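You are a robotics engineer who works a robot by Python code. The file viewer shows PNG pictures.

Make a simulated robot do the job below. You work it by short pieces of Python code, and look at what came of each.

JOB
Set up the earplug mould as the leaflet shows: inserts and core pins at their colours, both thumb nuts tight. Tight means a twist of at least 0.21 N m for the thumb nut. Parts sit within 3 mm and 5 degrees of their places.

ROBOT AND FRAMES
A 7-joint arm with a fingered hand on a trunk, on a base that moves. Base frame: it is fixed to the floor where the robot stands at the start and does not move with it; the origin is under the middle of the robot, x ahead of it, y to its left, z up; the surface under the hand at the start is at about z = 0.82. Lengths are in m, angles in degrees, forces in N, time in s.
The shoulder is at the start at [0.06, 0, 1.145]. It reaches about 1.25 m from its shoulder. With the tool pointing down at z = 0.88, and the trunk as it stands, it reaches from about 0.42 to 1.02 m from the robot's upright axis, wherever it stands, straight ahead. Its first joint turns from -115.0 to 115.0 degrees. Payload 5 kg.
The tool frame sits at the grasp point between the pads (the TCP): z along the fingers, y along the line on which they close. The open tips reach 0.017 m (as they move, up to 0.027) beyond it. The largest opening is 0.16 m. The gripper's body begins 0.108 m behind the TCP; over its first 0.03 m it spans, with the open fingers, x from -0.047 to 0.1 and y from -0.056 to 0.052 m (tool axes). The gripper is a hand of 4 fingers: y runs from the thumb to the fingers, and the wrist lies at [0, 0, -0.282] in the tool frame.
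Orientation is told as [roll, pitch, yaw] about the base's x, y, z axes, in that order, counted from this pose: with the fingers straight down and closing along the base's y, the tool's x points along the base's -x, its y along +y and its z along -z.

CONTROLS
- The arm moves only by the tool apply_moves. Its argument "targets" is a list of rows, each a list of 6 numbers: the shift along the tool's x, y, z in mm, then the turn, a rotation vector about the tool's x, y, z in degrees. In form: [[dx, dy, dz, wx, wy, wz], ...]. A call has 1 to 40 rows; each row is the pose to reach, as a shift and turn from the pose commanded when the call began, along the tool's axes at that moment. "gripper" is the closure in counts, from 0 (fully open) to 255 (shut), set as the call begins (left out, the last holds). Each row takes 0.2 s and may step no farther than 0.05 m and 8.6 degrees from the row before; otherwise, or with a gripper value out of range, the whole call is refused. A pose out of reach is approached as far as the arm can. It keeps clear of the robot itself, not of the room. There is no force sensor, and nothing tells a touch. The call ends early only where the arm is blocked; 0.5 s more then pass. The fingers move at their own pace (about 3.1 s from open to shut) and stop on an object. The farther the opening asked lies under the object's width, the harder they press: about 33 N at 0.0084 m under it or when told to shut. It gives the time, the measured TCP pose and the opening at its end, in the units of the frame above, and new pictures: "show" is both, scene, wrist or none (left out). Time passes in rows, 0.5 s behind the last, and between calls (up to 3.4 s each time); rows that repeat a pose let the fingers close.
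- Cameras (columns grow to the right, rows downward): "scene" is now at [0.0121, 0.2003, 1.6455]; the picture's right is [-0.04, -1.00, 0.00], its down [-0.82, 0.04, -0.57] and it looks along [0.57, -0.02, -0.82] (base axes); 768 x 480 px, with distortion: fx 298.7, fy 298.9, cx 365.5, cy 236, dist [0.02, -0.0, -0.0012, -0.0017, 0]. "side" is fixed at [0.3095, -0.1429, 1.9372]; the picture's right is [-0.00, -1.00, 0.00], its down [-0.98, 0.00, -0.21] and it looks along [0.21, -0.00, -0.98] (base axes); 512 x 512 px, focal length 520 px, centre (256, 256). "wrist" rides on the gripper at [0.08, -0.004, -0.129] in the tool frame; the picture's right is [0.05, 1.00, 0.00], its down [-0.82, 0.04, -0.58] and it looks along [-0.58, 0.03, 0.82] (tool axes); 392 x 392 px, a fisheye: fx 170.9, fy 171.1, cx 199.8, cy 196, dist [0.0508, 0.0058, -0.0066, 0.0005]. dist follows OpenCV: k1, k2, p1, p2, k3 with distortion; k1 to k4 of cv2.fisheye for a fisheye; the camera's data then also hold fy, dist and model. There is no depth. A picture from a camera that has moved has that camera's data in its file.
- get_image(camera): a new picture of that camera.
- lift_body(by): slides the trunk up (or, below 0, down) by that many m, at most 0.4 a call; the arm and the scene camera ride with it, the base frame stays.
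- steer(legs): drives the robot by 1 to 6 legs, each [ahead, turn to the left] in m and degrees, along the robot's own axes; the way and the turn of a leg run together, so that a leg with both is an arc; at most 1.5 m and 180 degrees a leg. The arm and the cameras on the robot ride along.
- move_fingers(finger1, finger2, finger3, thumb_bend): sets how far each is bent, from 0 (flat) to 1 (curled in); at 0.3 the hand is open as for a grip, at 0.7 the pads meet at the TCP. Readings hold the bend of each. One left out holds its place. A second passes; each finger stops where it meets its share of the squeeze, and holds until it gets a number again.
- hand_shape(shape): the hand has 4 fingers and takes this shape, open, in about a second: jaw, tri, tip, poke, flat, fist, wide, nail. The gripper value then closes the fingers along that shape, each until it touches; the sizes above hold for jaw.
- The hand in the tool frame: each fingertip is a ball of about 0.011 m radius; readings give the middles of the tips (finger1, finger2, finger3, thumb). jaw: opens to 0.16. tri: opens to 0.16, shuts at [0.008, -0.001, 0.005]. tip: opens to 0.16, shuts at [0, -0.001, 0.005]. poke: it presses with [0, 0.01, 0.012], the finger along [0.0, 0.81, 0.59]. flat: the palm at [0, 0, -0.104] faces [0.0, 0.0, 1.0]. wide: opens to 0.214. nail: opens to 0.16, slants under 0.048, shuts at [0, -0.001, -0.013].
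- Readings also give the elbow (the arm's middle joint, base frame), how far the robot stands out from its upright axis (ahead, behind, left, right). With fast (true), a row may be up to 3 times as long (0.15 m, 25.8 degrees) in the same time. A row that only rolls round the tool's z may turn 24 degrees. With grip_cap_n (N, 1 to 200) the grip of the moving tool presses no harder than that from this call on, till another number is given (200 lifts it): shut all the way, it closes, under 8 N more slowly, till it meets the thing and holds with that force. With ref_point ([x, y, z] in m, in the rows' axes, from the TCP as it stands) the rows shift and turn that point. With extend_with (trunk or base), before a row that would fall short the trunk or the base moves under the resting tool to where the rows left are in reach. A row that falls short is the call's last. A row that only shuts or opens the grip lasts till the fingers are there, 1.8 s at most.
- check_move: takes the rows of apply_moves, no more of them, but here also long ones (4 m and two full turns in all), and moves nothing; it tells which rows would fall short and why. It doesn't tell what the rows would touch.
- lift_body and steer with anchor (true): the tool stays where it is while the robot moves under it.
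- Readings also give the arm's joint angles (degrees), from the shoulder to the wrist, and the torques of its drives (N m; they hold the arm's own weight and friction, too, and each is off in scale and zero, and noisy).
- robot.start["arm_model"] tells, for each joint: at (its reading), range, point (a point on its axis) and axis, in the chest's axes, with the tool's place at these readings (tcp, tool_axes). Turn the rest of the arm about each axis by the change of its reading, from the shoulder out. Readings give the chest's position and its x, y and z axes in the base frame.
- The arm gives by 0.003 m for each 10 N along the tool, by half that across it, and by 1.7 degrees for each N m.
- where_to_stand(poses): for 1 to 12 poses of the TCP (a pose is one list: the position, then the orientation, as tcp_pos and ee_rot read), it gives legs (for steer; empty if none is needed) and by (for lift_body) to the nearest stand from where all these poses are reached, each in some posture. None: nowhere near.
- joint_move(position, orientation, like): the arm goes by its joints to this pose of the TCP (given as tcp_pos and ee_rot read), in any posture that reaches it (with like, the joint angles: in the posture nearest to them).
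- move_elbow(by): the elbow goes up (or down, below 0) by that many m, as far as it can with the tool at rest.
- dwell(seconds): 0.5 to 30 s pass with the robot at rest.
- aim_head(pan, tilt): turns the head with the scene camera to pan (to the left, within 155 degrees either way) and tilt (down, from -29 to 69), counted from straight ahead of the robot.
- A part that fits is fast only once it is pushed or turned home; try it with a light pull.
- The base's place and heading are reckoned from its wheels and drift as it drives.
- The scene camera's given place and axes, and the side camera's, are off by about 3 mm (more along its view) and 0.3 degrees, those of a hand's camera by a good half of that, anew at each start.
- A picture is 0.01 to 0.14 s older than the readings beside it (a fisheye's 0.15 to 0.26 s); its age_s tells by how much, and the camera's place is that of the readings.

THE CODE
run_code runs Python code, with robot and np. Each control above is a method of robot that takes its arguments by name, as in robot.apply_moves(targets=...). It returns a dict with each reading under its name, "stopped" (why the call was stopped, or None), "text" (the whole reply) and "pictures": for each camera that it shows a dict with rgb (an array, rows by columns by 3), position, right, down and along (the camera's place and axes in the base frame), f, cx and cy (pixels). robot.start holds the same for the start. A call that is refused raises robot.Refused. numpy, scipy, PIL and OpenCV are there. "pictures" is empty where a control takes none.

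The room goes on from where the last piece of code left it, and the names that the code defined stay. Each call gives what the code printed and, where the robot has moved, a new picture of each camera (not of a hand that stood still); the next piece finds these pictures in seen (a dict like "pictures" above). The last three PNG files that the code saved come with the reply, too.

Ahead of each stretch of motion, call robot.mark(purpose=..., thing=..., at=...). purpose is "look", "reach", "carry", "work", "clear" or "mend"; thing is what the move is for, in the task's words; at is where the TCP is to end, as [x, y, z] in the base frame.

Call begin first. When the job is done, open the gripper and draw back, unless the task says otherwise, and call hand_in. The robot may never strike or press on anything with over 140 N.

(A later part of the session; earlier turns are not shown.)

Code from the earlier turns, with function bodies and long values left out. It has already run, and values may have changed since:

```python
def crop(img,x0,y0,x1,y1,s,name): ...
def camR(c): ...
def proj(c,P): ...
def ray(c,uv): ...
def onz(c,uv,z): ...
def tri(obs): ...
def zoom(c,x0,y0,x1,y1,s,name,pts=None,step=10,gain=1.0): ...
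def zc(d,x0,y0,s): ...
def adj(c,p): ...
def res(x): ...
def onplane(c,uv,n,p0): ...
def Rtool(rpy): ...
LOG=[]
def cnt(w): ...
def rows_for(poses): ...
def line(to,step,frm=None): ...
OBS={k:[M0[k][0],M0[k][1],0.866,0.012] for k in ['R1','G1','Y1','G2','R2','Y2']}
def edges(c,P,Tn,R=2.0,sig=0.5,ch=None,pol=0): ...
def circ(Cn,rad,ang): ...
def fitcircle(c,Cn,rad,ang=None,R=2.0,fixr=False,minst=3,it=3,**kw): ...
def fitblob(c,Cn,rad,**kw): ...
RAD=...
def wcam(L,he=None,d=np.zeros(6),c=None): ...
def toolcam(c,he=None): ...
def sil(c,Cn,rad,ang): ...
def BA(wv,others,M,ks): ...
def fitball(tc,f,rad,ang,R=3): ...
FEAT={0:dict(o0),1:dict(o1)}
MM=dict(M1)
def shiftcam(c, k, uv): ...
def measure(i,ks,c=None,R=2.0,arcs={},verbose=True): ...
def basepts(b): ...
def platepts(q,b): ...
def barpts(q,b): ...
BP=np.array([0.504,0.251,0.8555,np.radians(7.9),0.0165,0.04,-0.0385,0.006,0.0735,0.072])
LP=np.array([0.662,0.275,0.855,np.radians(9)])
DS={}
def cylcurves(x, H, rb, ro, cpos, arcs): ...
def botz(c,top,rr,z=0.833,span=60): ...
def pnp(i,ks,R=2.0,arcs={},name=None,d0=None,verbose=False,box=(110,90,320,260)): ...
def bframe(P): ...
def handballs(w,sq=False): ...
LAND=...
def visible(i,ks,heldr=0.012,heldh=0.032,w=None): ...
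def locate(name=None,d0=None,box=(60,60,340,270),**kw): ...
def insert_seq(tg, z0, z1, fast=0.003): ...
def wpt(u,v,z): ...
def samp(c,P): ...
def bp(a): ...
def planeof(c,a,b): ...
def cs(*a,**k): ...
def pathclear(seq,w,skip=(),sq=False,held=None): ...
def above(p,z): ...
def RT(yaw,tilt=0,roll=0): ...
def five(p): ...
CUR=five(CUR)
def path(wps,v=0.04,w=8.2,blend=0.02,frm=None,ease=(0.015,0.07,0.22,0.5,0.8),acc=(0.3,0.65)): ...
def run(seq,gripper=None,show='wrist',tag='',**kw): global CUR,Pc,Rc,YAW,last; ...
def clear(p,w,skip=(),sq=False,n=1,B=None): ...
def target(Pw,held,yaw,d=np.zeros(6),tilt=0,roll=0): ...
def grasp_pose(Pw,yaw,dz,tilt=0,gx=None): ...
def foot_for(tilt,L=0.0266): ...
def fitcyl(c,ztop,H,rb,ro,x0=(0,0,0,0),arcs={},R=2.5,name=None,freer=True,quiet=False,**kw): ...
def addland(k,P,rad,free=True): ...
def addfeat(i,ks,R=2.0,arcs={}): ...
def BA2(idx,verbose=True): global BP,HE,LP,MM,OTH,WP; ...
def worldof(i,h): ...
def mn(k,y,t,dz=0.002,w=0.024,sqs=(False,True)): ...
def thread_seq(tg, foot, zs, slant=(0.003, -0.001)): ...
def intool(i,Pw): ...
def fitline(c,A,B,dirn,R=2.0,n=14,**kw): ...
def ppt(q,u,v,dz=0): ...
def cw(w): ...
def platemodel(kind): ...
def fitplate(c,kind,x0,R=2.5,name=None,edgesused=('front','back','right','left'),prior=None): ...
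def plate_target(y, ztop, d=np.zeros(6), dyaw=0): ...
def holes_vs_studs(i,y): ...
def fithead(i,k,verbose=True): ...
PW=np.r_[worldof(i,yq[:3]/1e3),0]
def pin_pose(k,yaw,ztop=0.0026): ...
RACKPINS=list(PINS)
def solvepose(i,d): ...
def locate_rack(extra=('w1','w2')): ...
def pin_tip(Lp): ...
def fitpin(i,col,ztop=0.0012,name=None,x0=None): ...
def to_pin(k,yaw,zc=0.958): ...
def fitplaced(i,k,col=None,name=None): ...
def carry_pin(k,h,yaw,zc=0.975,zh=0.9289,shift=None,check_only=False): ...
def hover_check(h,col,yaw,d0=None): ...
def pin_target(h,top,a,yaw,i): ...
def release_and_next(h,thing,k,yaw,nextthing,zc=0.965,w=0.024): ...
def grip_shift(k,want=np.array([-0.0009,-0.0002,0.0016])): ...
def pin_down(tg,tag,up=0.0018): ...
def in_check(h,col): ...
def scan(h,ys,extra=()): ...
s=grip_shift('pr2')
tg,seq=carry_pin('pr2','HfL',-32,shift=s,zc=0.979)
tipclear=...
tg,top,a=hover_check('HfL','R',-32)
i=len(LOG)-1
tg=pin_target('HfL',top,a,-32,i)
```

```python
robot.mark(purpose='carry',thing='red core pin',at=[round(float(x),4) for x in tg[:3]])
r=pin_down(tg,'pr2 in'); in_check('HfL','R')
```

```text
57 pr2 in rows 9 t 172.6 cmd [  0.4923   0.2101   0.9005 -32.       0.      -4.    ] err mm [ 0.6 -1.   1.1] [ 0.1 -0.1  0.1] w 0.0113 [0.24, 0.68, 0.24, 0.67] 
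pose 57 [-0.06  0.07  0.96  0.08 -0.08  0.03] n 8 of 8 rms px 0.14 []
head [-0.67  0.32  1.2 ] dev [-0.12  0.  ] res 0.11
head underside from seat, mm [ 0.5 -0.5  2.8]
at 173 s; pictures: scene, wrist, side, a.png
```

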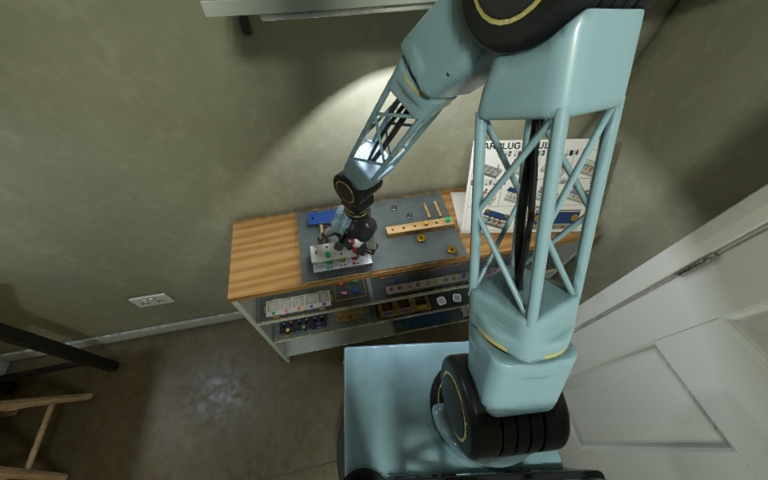

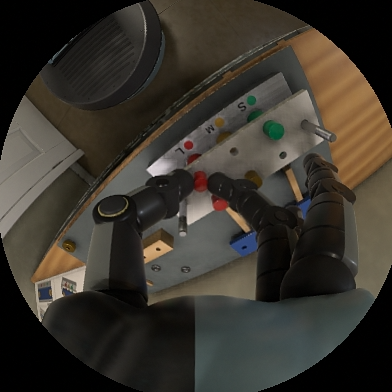

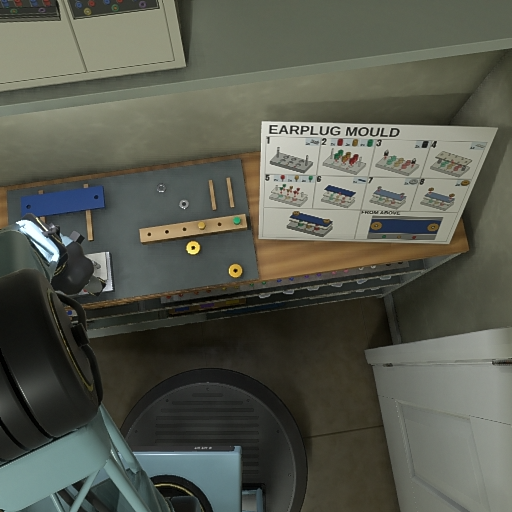

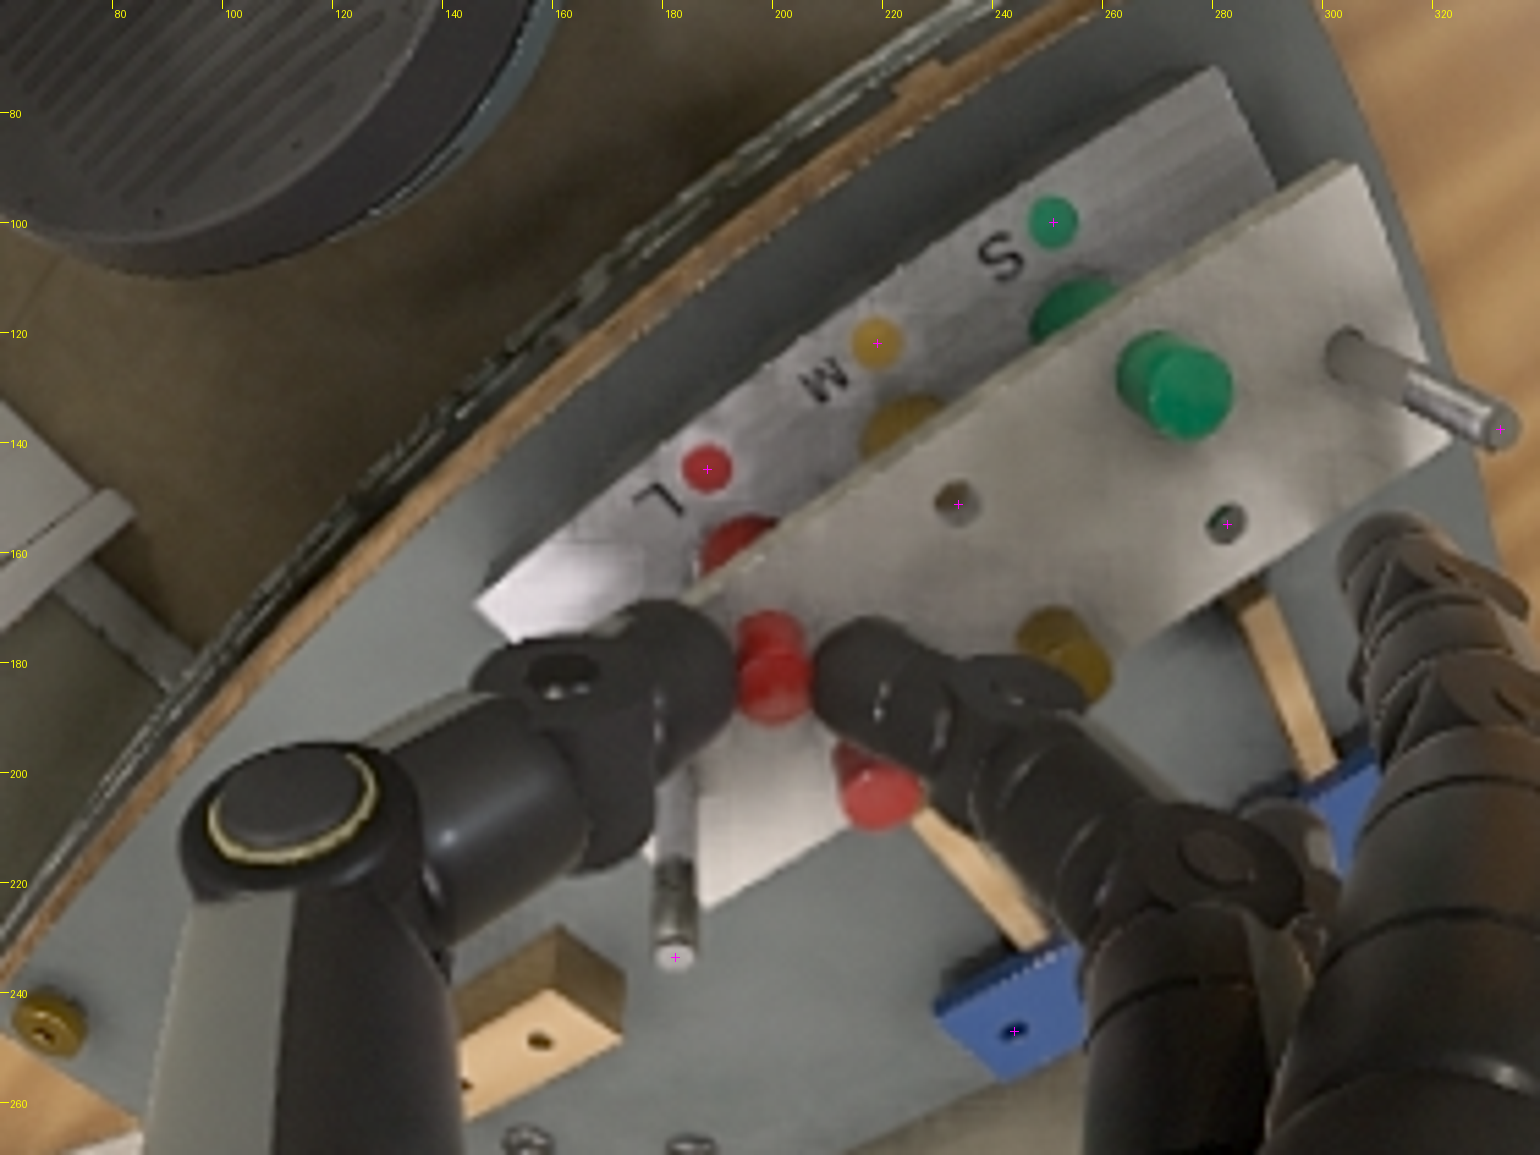

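```python
def release_and_next(h,thing,k,yaw,nextthing,zc=0.965,w=0.024,mn=8):
    MM['p'+h]=np.r_[MM[h][:2],0.8976]; OBS['p'+h]=[MM[h][0],MM[h][1],0.8976,0.0072]; LAND.discard(h)
    g,seq=to_pin(k,yaw,zc)
    m=pathclear(seq,w,skip=(k,'plate','rack')+tuple(x for x in OBS if x.startswith('pH')))
    assert m>=mn
    robot.mark(purpose='clear',thing=thing,at=[round(float(x),4) for x in CUR[:3]])
    run([CUR.copy()],gripper=cnt(w),tag='free '+h)
    robot.mark(purpose='reach',thing=nextthing,at=[round(float(x),4) for x in g[:3]])
    run(seq,tag='at '+k)
    d=locate_rack(); i=len(LOG)-1
    print('head in tool',(intool(i,MM[k])*1e3).round(1))
    uv,e,pts=fithead(i,k)
    zoom(wcam(LOG[i],d=d),160,140,240,220,10,'a.png',pts=np.vstack([pts]),gain=1.3,step=10)
g,seq=to_pin('pg2',-58,0.974)
for s_ in seq: print(s_.round(4), cs(s_,0.024,skip=('plate',),n=2))
release_and_next('HfL','red core pin','pg2',-58,'green core pin',zc=0.974)
```

```text
[  0.4923   0.2101   0.9117 -32.       0.      -4.    ] 10pHbL/13pHbM
[  0.4923   0.2101   0.936  -32.       0.      -4.    ] 20sRt/28pHbL
[  0.4966   0.1991   0.9691 -32.9091   0.      -4.    ] 34sRt/57pHbL
[  0.51     0.1649   0.9711 -35.7383   0.      -4.    ] 31sRt/62pHbL
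[  0.5235   0.1303   0.9689 -38.6031   0.      -4.    ] 41sRt/79pHbL
[  0.5371   0.0956   0.9667 -41.4679   0.      -4.    ] 70sRt/97rack
[  0.5507   0.061    0.9645 -44.3327   0.      -4.    ] 87wall/93rack
[  0.5643   0.0263   0.9623 -47.1975   0.      -4.    ] 77wall/90rack
[  0.5778  -0.0083   0.9601 -50.0623   0.      -4.    ] 66wall/79py2
[  0.5914  -0.043    0.9579 -52.9271   0.      -4.    ] 56wall/72py2
[  0.605   -0.0776   0.9554 -55.7898   0.      -4.    ] 46wall/71pg2
[  0.6148  -0.1026   0.9329 -57.8599   0.      -4.    ] 39wall/44leaf
[  0.6155  -0.1043   0.9033 -58.       0.      -4.    ] 20pg2/29rack
[  0.6155  -0.1043   0.8847 -58.       0.      -4.    ] 7pg2/12rack
[  0.6155  -0.1043   0.8764 -58.       0.      -4.    ] 4rack/5pg2
[  0.6155  -0.1043   0.8738 -58.       0.      -4.    ] 2rack/5pg2
[  0.6155  -0.1043   0.8733 -58.       0.      -4.    ] 2rack/5pg2
min clearance (19, 'sRt', [0.492, 0.21, 0.904, -32.0, 0.0, -4.0])
58 free HfL rows 1 t 174.2 cmd [  0.4923   0.2101   0.9005 -32.       0.      -4.    ] err mm [ 0.8 -0.5  1.2] [-0.1 -0.1  0.1] w 0.0272 [0.02, 0.64, 0.02, 0.62] 
59 at pg2 rows 17 t 178.0 cmd [  0.6155  -0.1043   0.8733 -58.       0.      -4.    ] err mm [ 2.   0.3 -0.3] [-0.2  0.1  0.1] w 0.0242 [0.02, 0.64, 0.02, 0.64] 
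pose 59 [ 0.02  0.9   0.07 -0.01  0.   -0.04] n 6 rms px 0.16
head in tool [-1.4 -0.7  2.6]
59 pg2 [ 0.1 -0.1] h 14.4 d 14.1 0.06
at 178 s; pictures: scene, wrist, side, a.png
```

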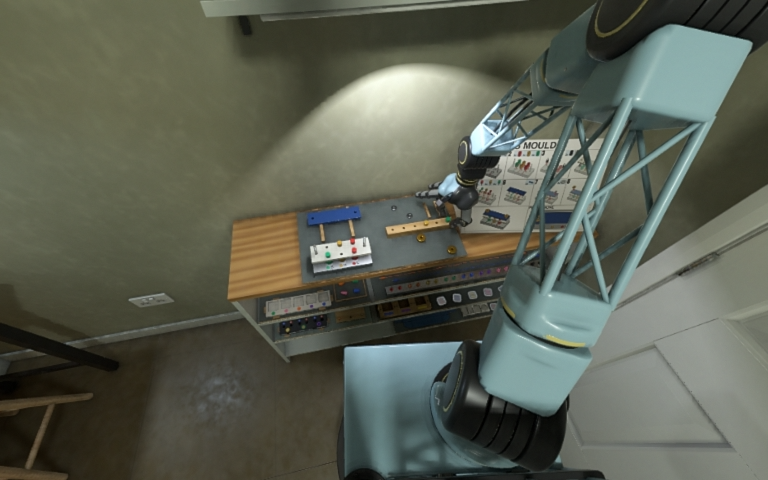

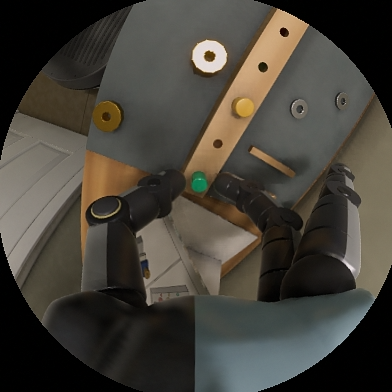

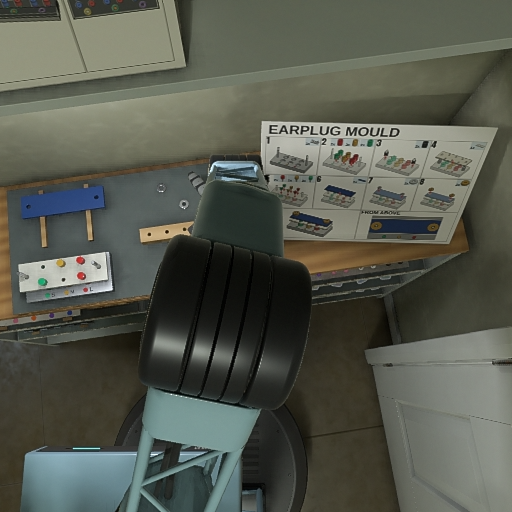

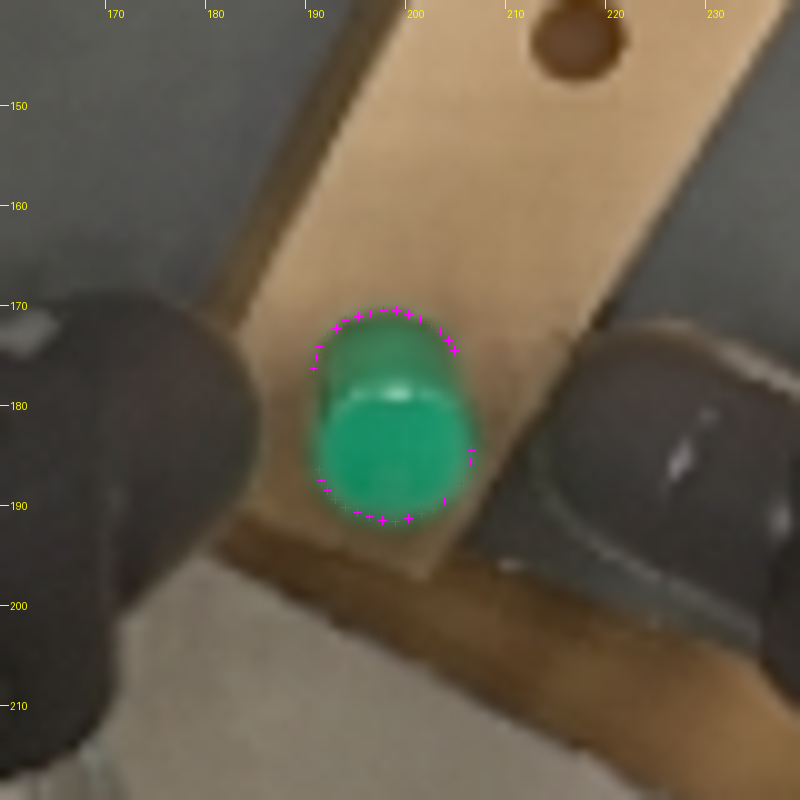

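```python
def do_carry(k,h,yaw,col,thing,zc=0.977):
    s=grip_shift(k)
    RACKPINS.remove(k); OBS.pop(k)
    tg,seq=carry_pin(k,h,yaw,shift=s,zc=zc)
    tipclear=min(np.hypot(max(0,np.hypot(*(p[:2]-MM[st][:2]))-0.007),max(0,p[2]-0.036-0.9258)) for st in('sRt','sLt') for a_,b_ in zip(seq[6:-1],seq[7:]) for p in [a_+(b_-a_)*t for t in np.linspace(0,1,6)]); print(tipclear, [cs(s_,0.0144,sq=True) for s_ in seq[8:]])
    assert tipclear>0.008
    robot.mark(purpose='carry',thing=thing,at=[round(float(x),4) for x in tg[:3]])
    run(seq,gripper=cnt(0.006),grip_cap_n=10,tag='pre '+h)
    tg,top,a=hover_check(h,col,yaw)
    i=len(LOG)-1; tg=pin_target(h,top,a,yaw,i); print(((tg-CUR)[:3]*1e3).round(1))
    return tg
tg=do_carry('pg2','HbS',-30,'G','green core pin')
```

```text
shift mm [-0.  -0.7 -1.1]
min clearance (11, 'rack', [0.615, -0.105, 0.885, -58.0, 0.0, -4.0])
0.0258513859577564 ['43leaf', '62leaf', '68wall', '73wall', '78wall', '83wall', '89wall', '67sRt', '44sRt', '34sRt', '47sRt', '55sLt', '30sLt', '19sLt', '18sLt', '18sLt', '18sLt']
60 pre HbS rows 25 t 183.2 cmd [  0.5128   0.2957   0.9289 -30.       0.      -4.    ] err mm [ 0.7  0.2 -0.2] [-0.1 -0.1 -0.2] w 0.0119 [0.27, 0.68, 0.27, 0.67] 
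pose 60 [ 0.51  0.18 -0.08  0.06  0.07 -0.04] n 5 of 5 rms px 0.23 []
head [-1.58  0.05  1.2 ] dev [-0.09  0.03] res 0.14
corr mm [ -0.9  -0.6 -30.1] by tip [-1.  -0.6]
[ -0.8  -0.6 -30.1]
at 183 s; pictures: scene, wrist, side, a.png, b.png
```

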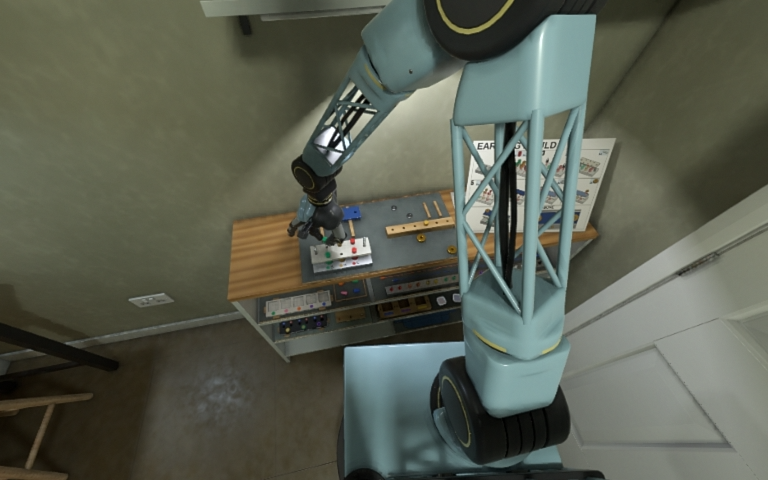

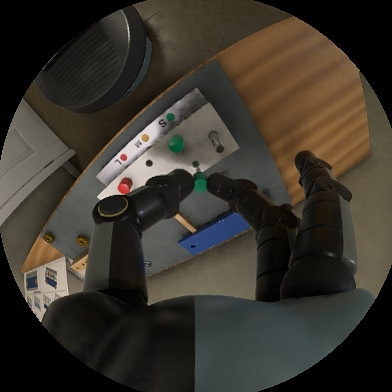

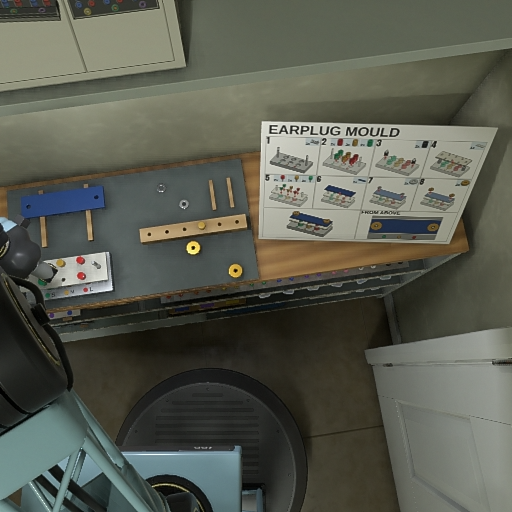

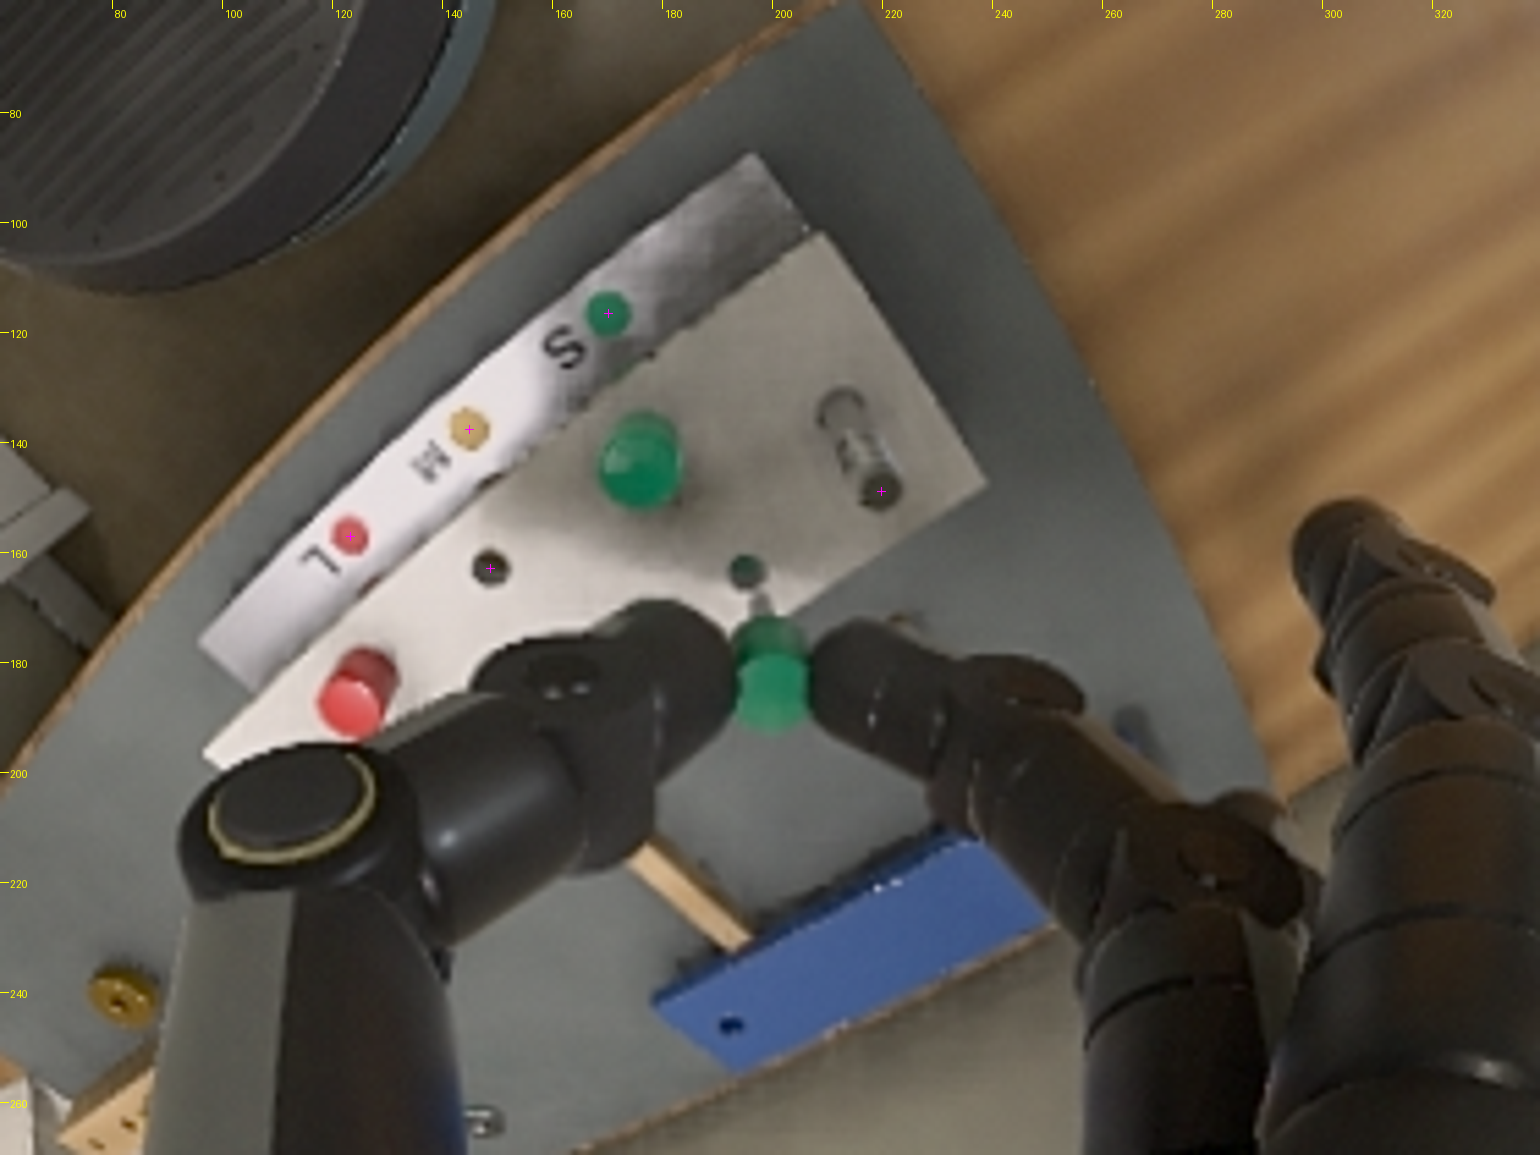

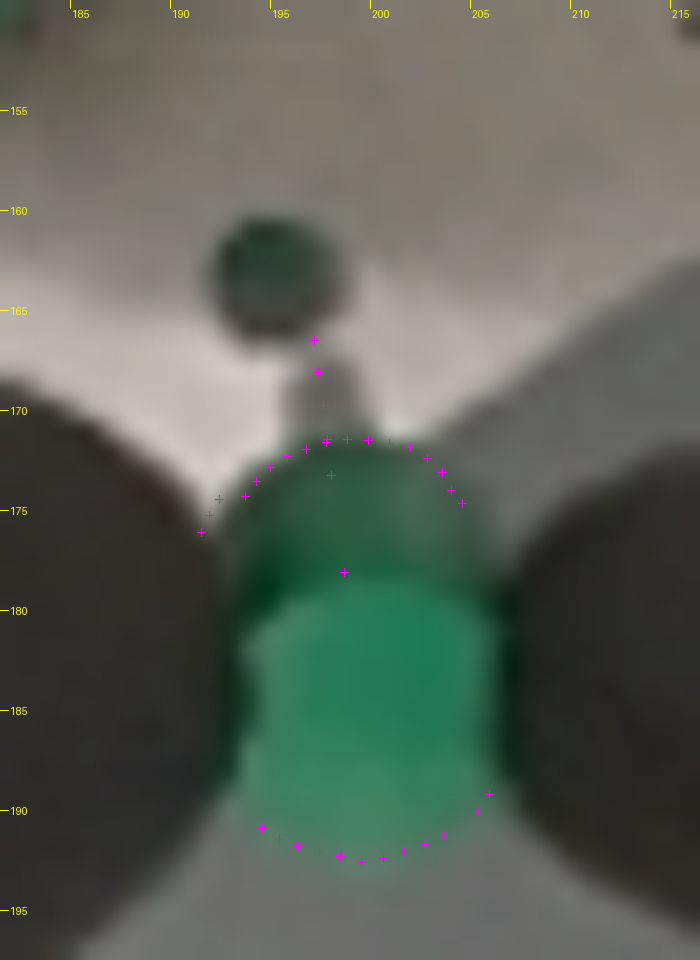

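```python
i=60; c=wcam(LOG[i],d=DS[i]); print(proj(c,[MM['HbS']]), RAD['HbS'])
for k,uv in FEAT[i].items(): print(k,(np.array(uv)-proj(c,[MM[k]])[0]).round(2))
```

```text
[[196.1733 164.4511]] 0.004
HfM [-0.66 -0.34]
dG [-0.   -0.03]
dR [0.03 0.12]
dY [0.1 0.1]
sLt [0.03 0.  ]
at 183 s; pictures: none, as the robot has not moved
```

```python
i=60
d=pnp(i,['dG','dR','dY','sLt'],d0=DS[i]); c=wcam(LOG[i],d=d)
for k in('HfM','HbS'):
    P0=MM[k].copy()
    if k=='HbS': P0=onz(c,np.array([[195.2,163.4]]),0.8836)
    P,rr,e,uv=fitcircle(c,P0,0.004,R=1.6); print(k,((P-MM[k])*1e3).round(2),rr,e, (bframe(P)-bframe(MM[k])).round(4))
    globals()['obs'+k]=P
zoom(c,135,120,235,200,12,'a.png',pts=uv,gain=1.3,step=10)
for j in (52,53,56,57):
    cj=wcam(LOG[j],d=DS[j]); print(j,{k:(np.array(uv)-proj(cj,[MM[k]])[0]).round(2).tolist() for k,uv in FEAT[j].items()})
```

```text
pose 60 [ 0.42  0.12 -0.03  0.06  0.02 -0.12] n 4 of 4 rms px 0.04 []
HfM [-0.83 -0.43  0.  ] 0.0038994234645621747 0.05194492330573869 [-0.0009 -0.0003]
HbS [-1.28 -0.43  0.03] 0.003879161304183215 0.09847210979567449 [-0.0013 -0.0002]
52 {'HfL': [-0.36, -0.26], 'blL': [0.01, -0.02], 'dG': [0.01, 0.15], 'sLt': [0.06, -0.0], 'sRt': [0.03, 0.07]}
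53 {'HfL': [-0.19, -0.06], 'HfM': [-0.03, 0.01], 'blL': [0.03, -0.08], 'dG': [0.25, 0.41], 'dR': [-0.15, -0.06], 'sLt': [0.05, -0.01]}
56 {'HbS': [-0.01, 0.09], 'HfM': [-0.04, -0.12], 'dG': [0.28, 0.02], 'dR': [-0.03, 0.02], 'dY': [0.08, -0.12], 'sLt': [-0.29, -0.04], 'sRt': [0.01, 0.19]}
57 {'HbS': [-0.03, 0.1], 'HfM': [0.02, -0.25], 'blR': [0.03, -0.04], 'dG': [0.21, -0.0], 'dR': [-0.06, -0.01], 'dY': [0.07, -0.02], 'sLt': [-0.33, -0.02], 'sRt': [-0.01, 0.24]}
at 183 s; pictures: a.png
```

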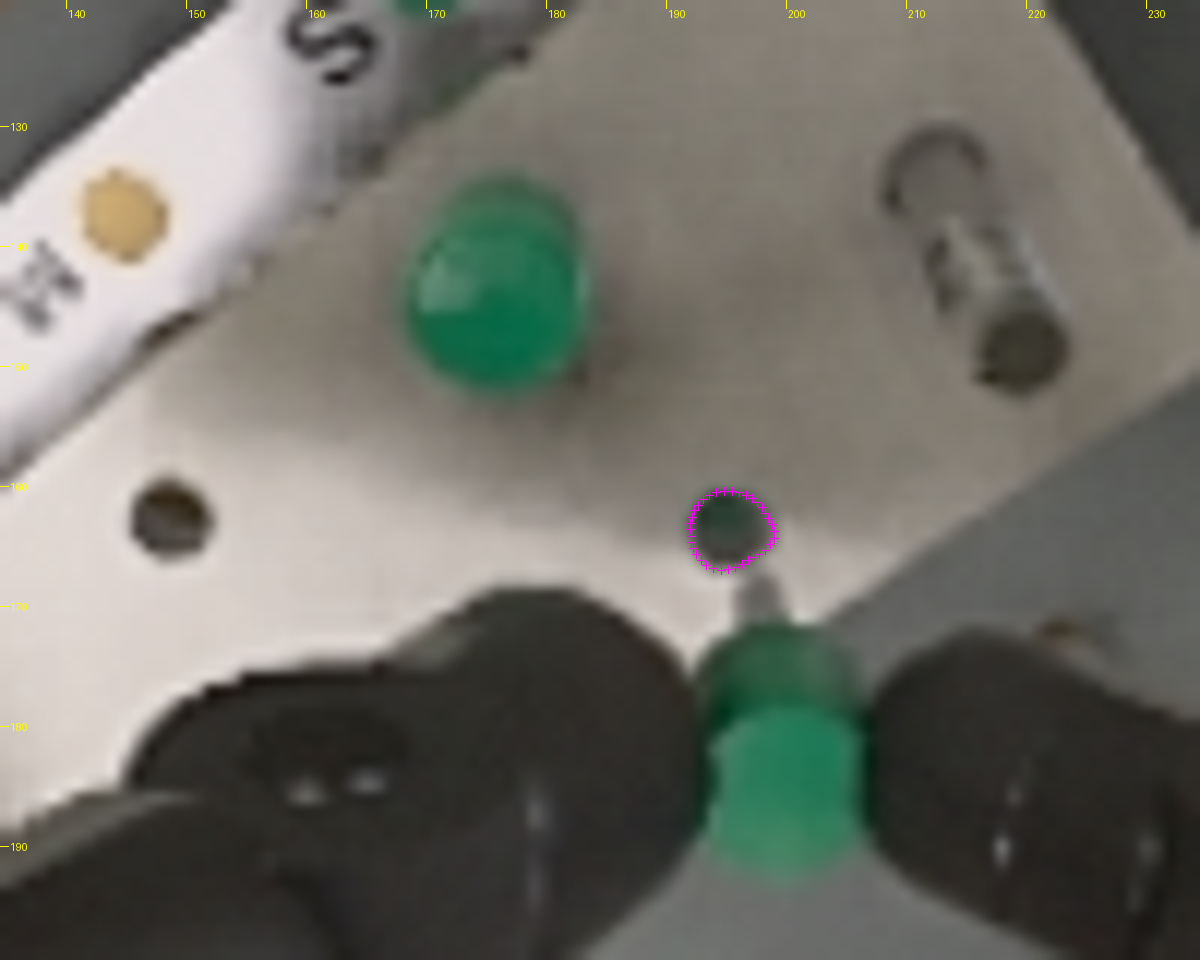

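```python
print(PW, BP, LP)
for j in (56,57,58,60):
    if j not in DS: 
        DS[j]=pnp(j,['dG','dR','dY','sLt','sRt'],d0=DS[j-1])
    for k,col in (('pHfS','G'),('pHfL','R'),('pHbM','Y')):
        if (k=='pHfL' and j<58) or (k=='pHbM' and j>56): continue
        fitplaced(j,k,col)
zoom(wcam(LOG[58],d=DS[58]),140,80,345,245,6,'a.png',gain=1.3,step=20)
zoom(wcam(LOG[57],d=DS[57]),140,80,345,245,6,'b.png',gain=1.3,step=20)
```

```text
[0.5033 0.2527 0.8836 0.1425] [ 0.5031  0.2517  0.8534  0.1472  0.0165  0.04   -0.0389  0.0061  0.074   0.0724] [0.664  0.2767 0.8514 0.1427]
56 pHfS offset mm [-0.2  0.  -0.3] res 0.15
56 pHbM offset mm [ 0.1  0.5 -0.2] res 0.18
57 pHfS offset mm [ 0.3  0.4 -1.2] res 0.13
pose 58 [ 0.4   0.54  0.49 -0.04 -0.12  0.12] n 5 of 5 rms px 0.07 []
58 pHfS offset mm [-0.5 -0.3 -2. ] res 0.14
58 pHfL offset mm [ 0.6 -0.4 -2.4] res 0.11
60 pHfS offset mm [-1.2 -0.6 -0.3] res 0.16
60 pHfL offset mm [-0.4  1.  -0.1] res 0.23
at 183 s; pictures: a.png, b.png
```

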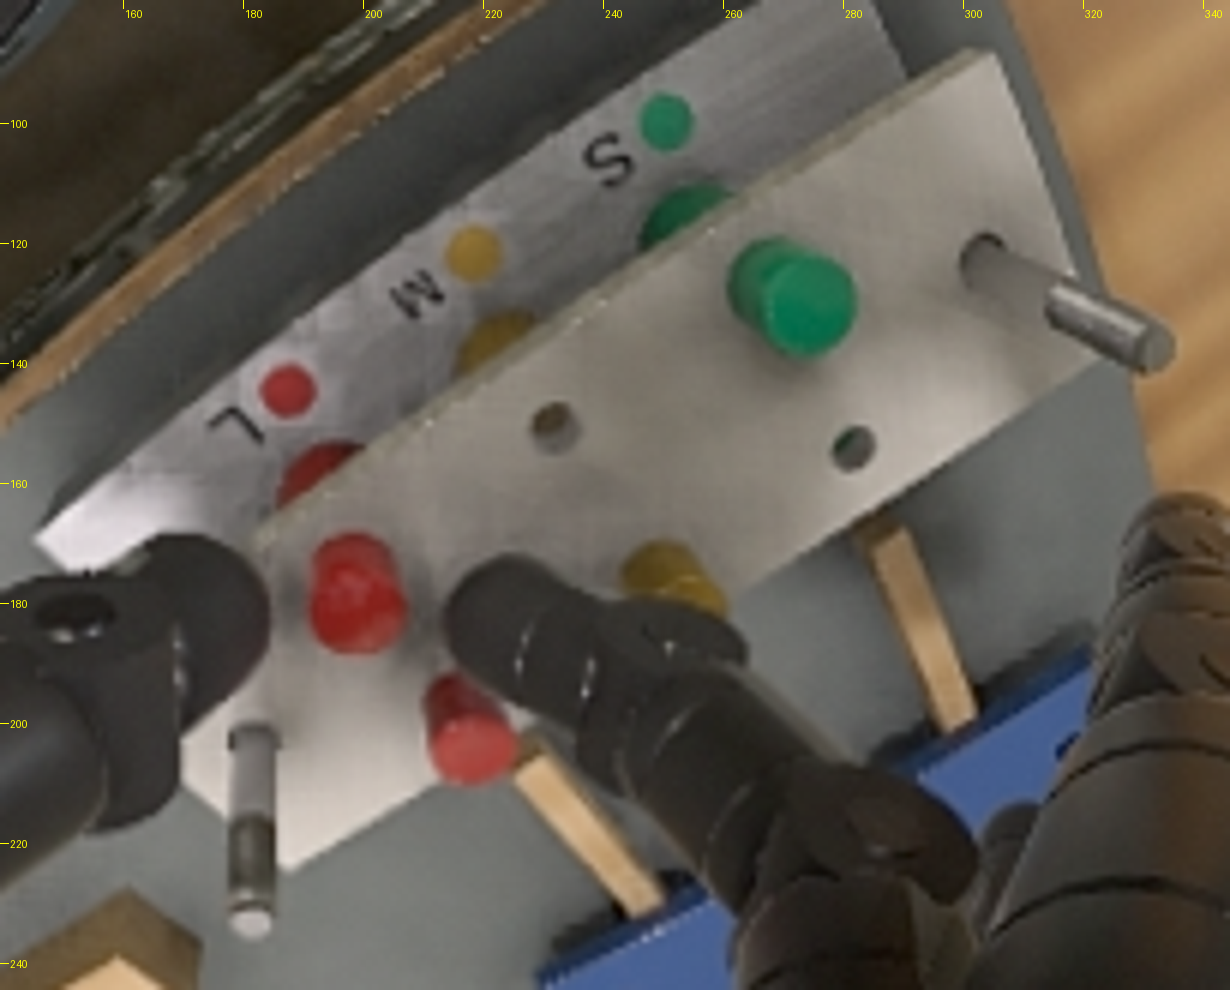

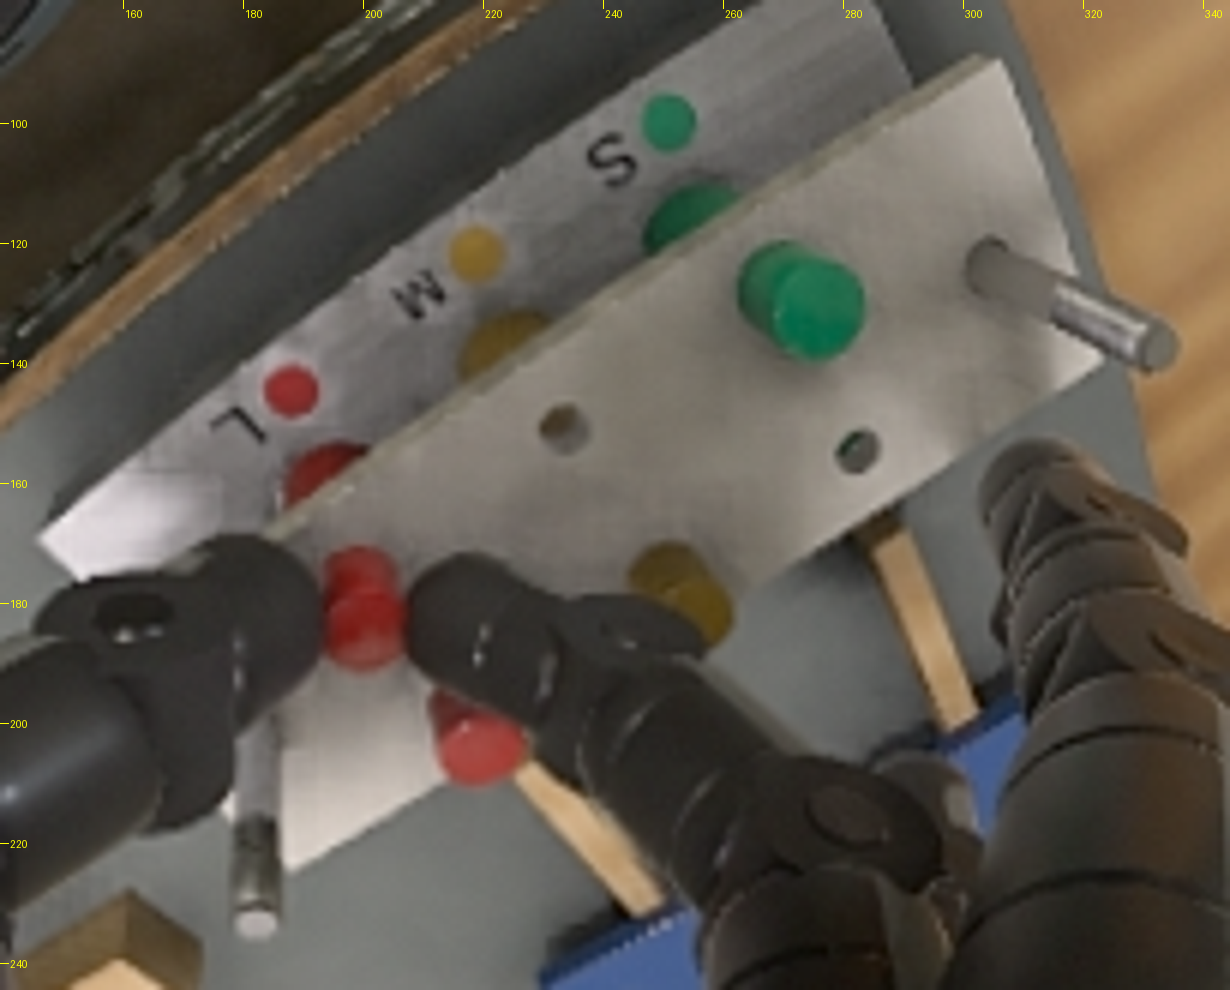

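```python
sh=np.array([-0.0010,-0.00043,0])
for h in('HfL','HfM','HfS','HbL','HbM','HbS'):
    MM[h]=MM[h]+sh
    if 'p'+h in MM: MM['p'+h]=MM['p'+h]+sh; OBS['p'+h][0]+=sh[0]; OBS['p'+h][1]+=sh[1]
MM['HbS'][:2]=0.5*(MM['HbS'][:2]+obsHbS[:2])
top,a,_=fitpin(60,'G')
tg=pin_target('HbS',top,a,-30,60); print(((tg-CUR)[:3]*1e3).round(1), cs(tg+np.r_[0,0,0.0026,0,0,0],0.026,skip=('plate',),n=3))
robot.mark(purpose='carry',thing='green core pin',at=[round(float(x),4) for x in tg[:3]])
r=pin_down(tg,'pg2 in',up=0.0026); in_check('HbS','G')
```

```text
head [-1.58  0.05  1.2 ] dev [-0.09  0.03] res 0.14
[ -1.9  -0.9 -30.1] 4pHfS/6pHbM/17sLt
61 pg2 in rows 9 t 185.1 cmd [  0.5109   0.2947   0.9014 -30.       0.      -4.    ] err mm [ 0.8 -0.8  0. ] [-0.1 -0.2 -0.2] w 0.0119 [0.27, 0.68, 0.27, 0.67] 
pose 61 [ 0.07 -0.28  0.3   0.03 -0.15 -0.09] n 5 of 5 rms px 0.06 []
head [-1.68  0.    1.2 ] dev [-0.1  0. ] res 0.14
head underside from seat, mm [-0.2 -0.5  2.9]
at 185 s; pictures: scene, wrist, side, a.png
```

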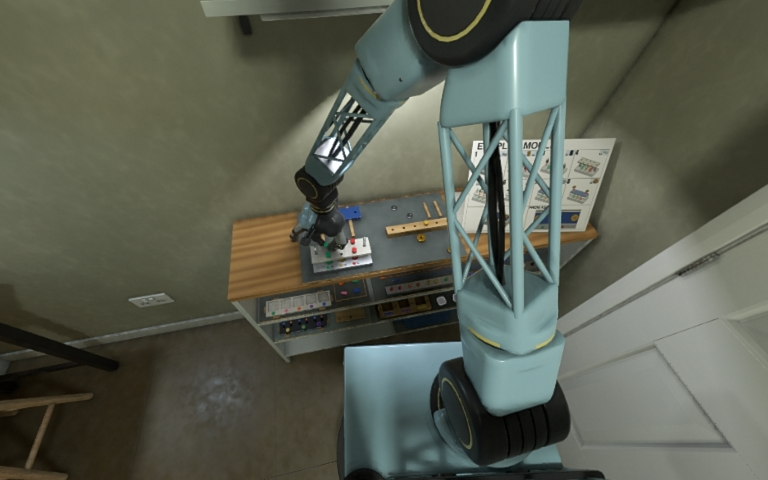

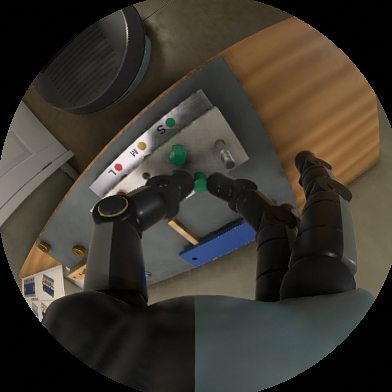

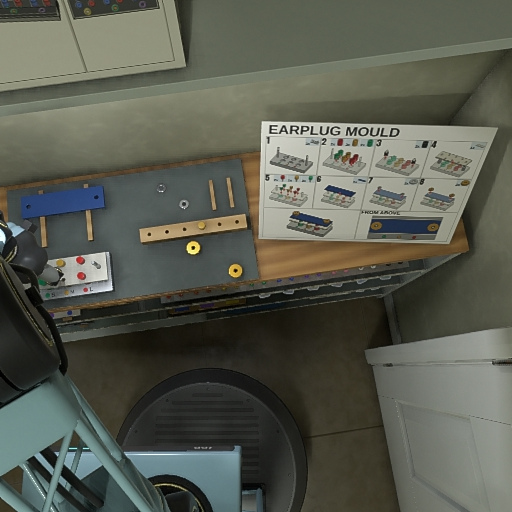

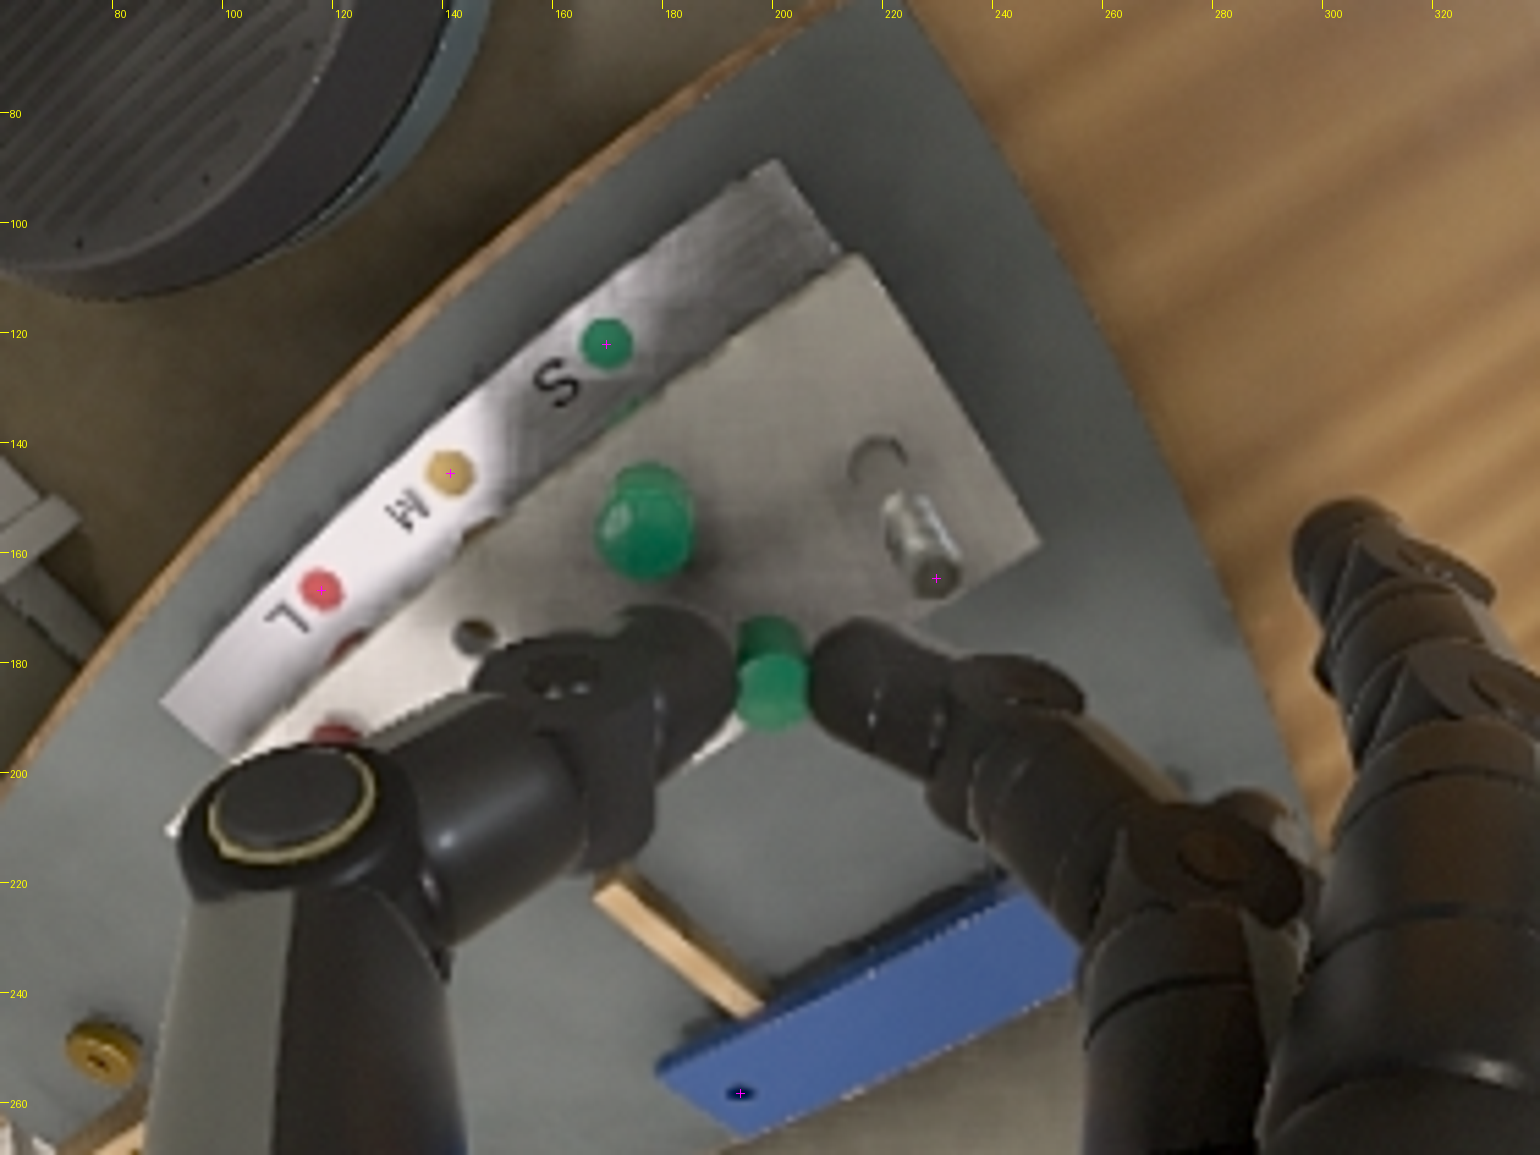

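```python
release_and_next('HbS','green core pin','py2',-42,'yellow core pin',zc=0.968,w=0.023)
```

```text
min clearance (17, 'sLt', [0.511, 0.295, 0.905, -30.0, 0.0, -4.0])
62 free HbS rows 1 t 186.4 cmd [  0.5109   0.2947   0.9014 -30.       0.      -4.    ] err mm [ 1.  -0.6  0.2] [-0.1 -0.2 -0.2] w 0.0255 [0.27, 0.65, 0.27, 0.63] 
63 at py2 rows 16 t 189.7 cmd [  0.6045  -0.0293   0.8733 -42.       0.      -4.    ] err mm [ 0.8 -0.3  2.2] [-0.3  0.1  0.2] w 0.0246 [0.01, 0.64, 0.02, 0.64] 
pose 63 [ 0.65  0.19  1.51 -0.04 -0.06 -0.01] n 4 rms px 0.11
head in tool [-0.3 -0.8  4.1]
63 py2 [ 0.1 -0.2] h 13.5 d 14.7 0.1
at 190 s; pictures: scene, wrist, side, a.png
```

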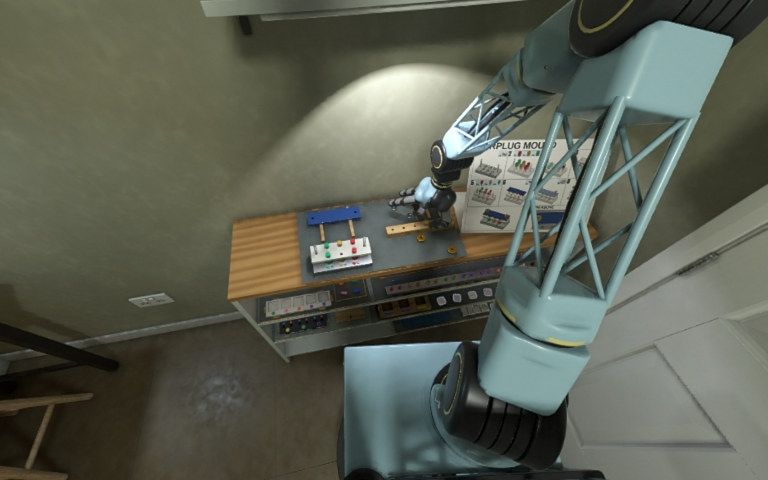

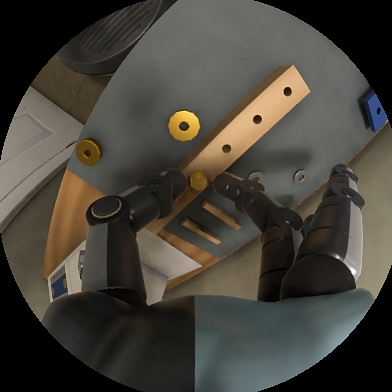

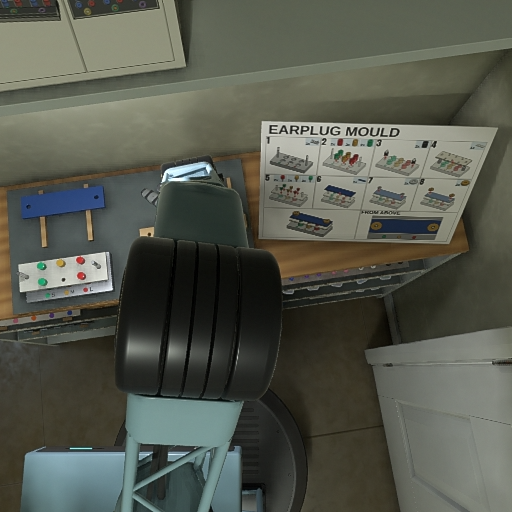

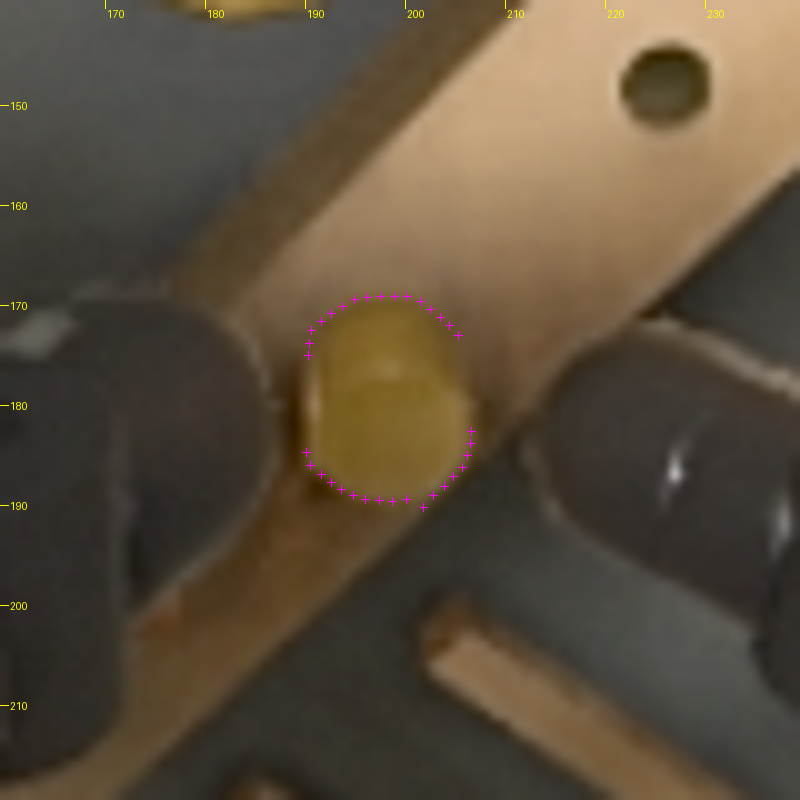

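```python
_gs=grip_shift
def grip_shift(k,want=np.array([-0.0009,-0.0002,0.0016])):
    s=_gs(k,want); s[2]=max(s[2],-0.0012); return s
tg=do_carry('py2','HfM',-36,'Y','yellow core pin',zc=0.978)
```

```text
shift mm [-0.7  0.  -2.5]
min clearance (11, 'rack', [0.604, -0.029, 0.885, -42.0, 0.0, -4.0])
0.016199999999999992 ['64rack', '73wall', '83wall', '93wall', '83sRt', '59sRt', '40sRt', '36sRt', '51sRt', '37sLt', '25sLt', '21sLt', '20sLt', '20sLt']
64 pre HfM rows 22 t 194.6 cmd [  0.4848   0.251    0.9289 -36.       0.      -4.    ] err mm [ 0.7 -2.1  0.4] [-0.1 -0.  -0. ] w 0.0127 [0.24, 0.68, 0.2, 0.66] 
pose 64 [ 0.17 -0.1  -0.21  0.09  0.05 -0.05] n 5 of 5 rms px 0.05 []
head [-0.08 -0.81  1.2 ] dev [-0.07  0.03] res 0.07
corr mm [  1.3  -0.4 -30.1] by tip [ 1.2 -0.4]
[  1.3  -0.4 -30.1]
at 195 s; pictures: scene, wrist, side, a.png, b.png
```

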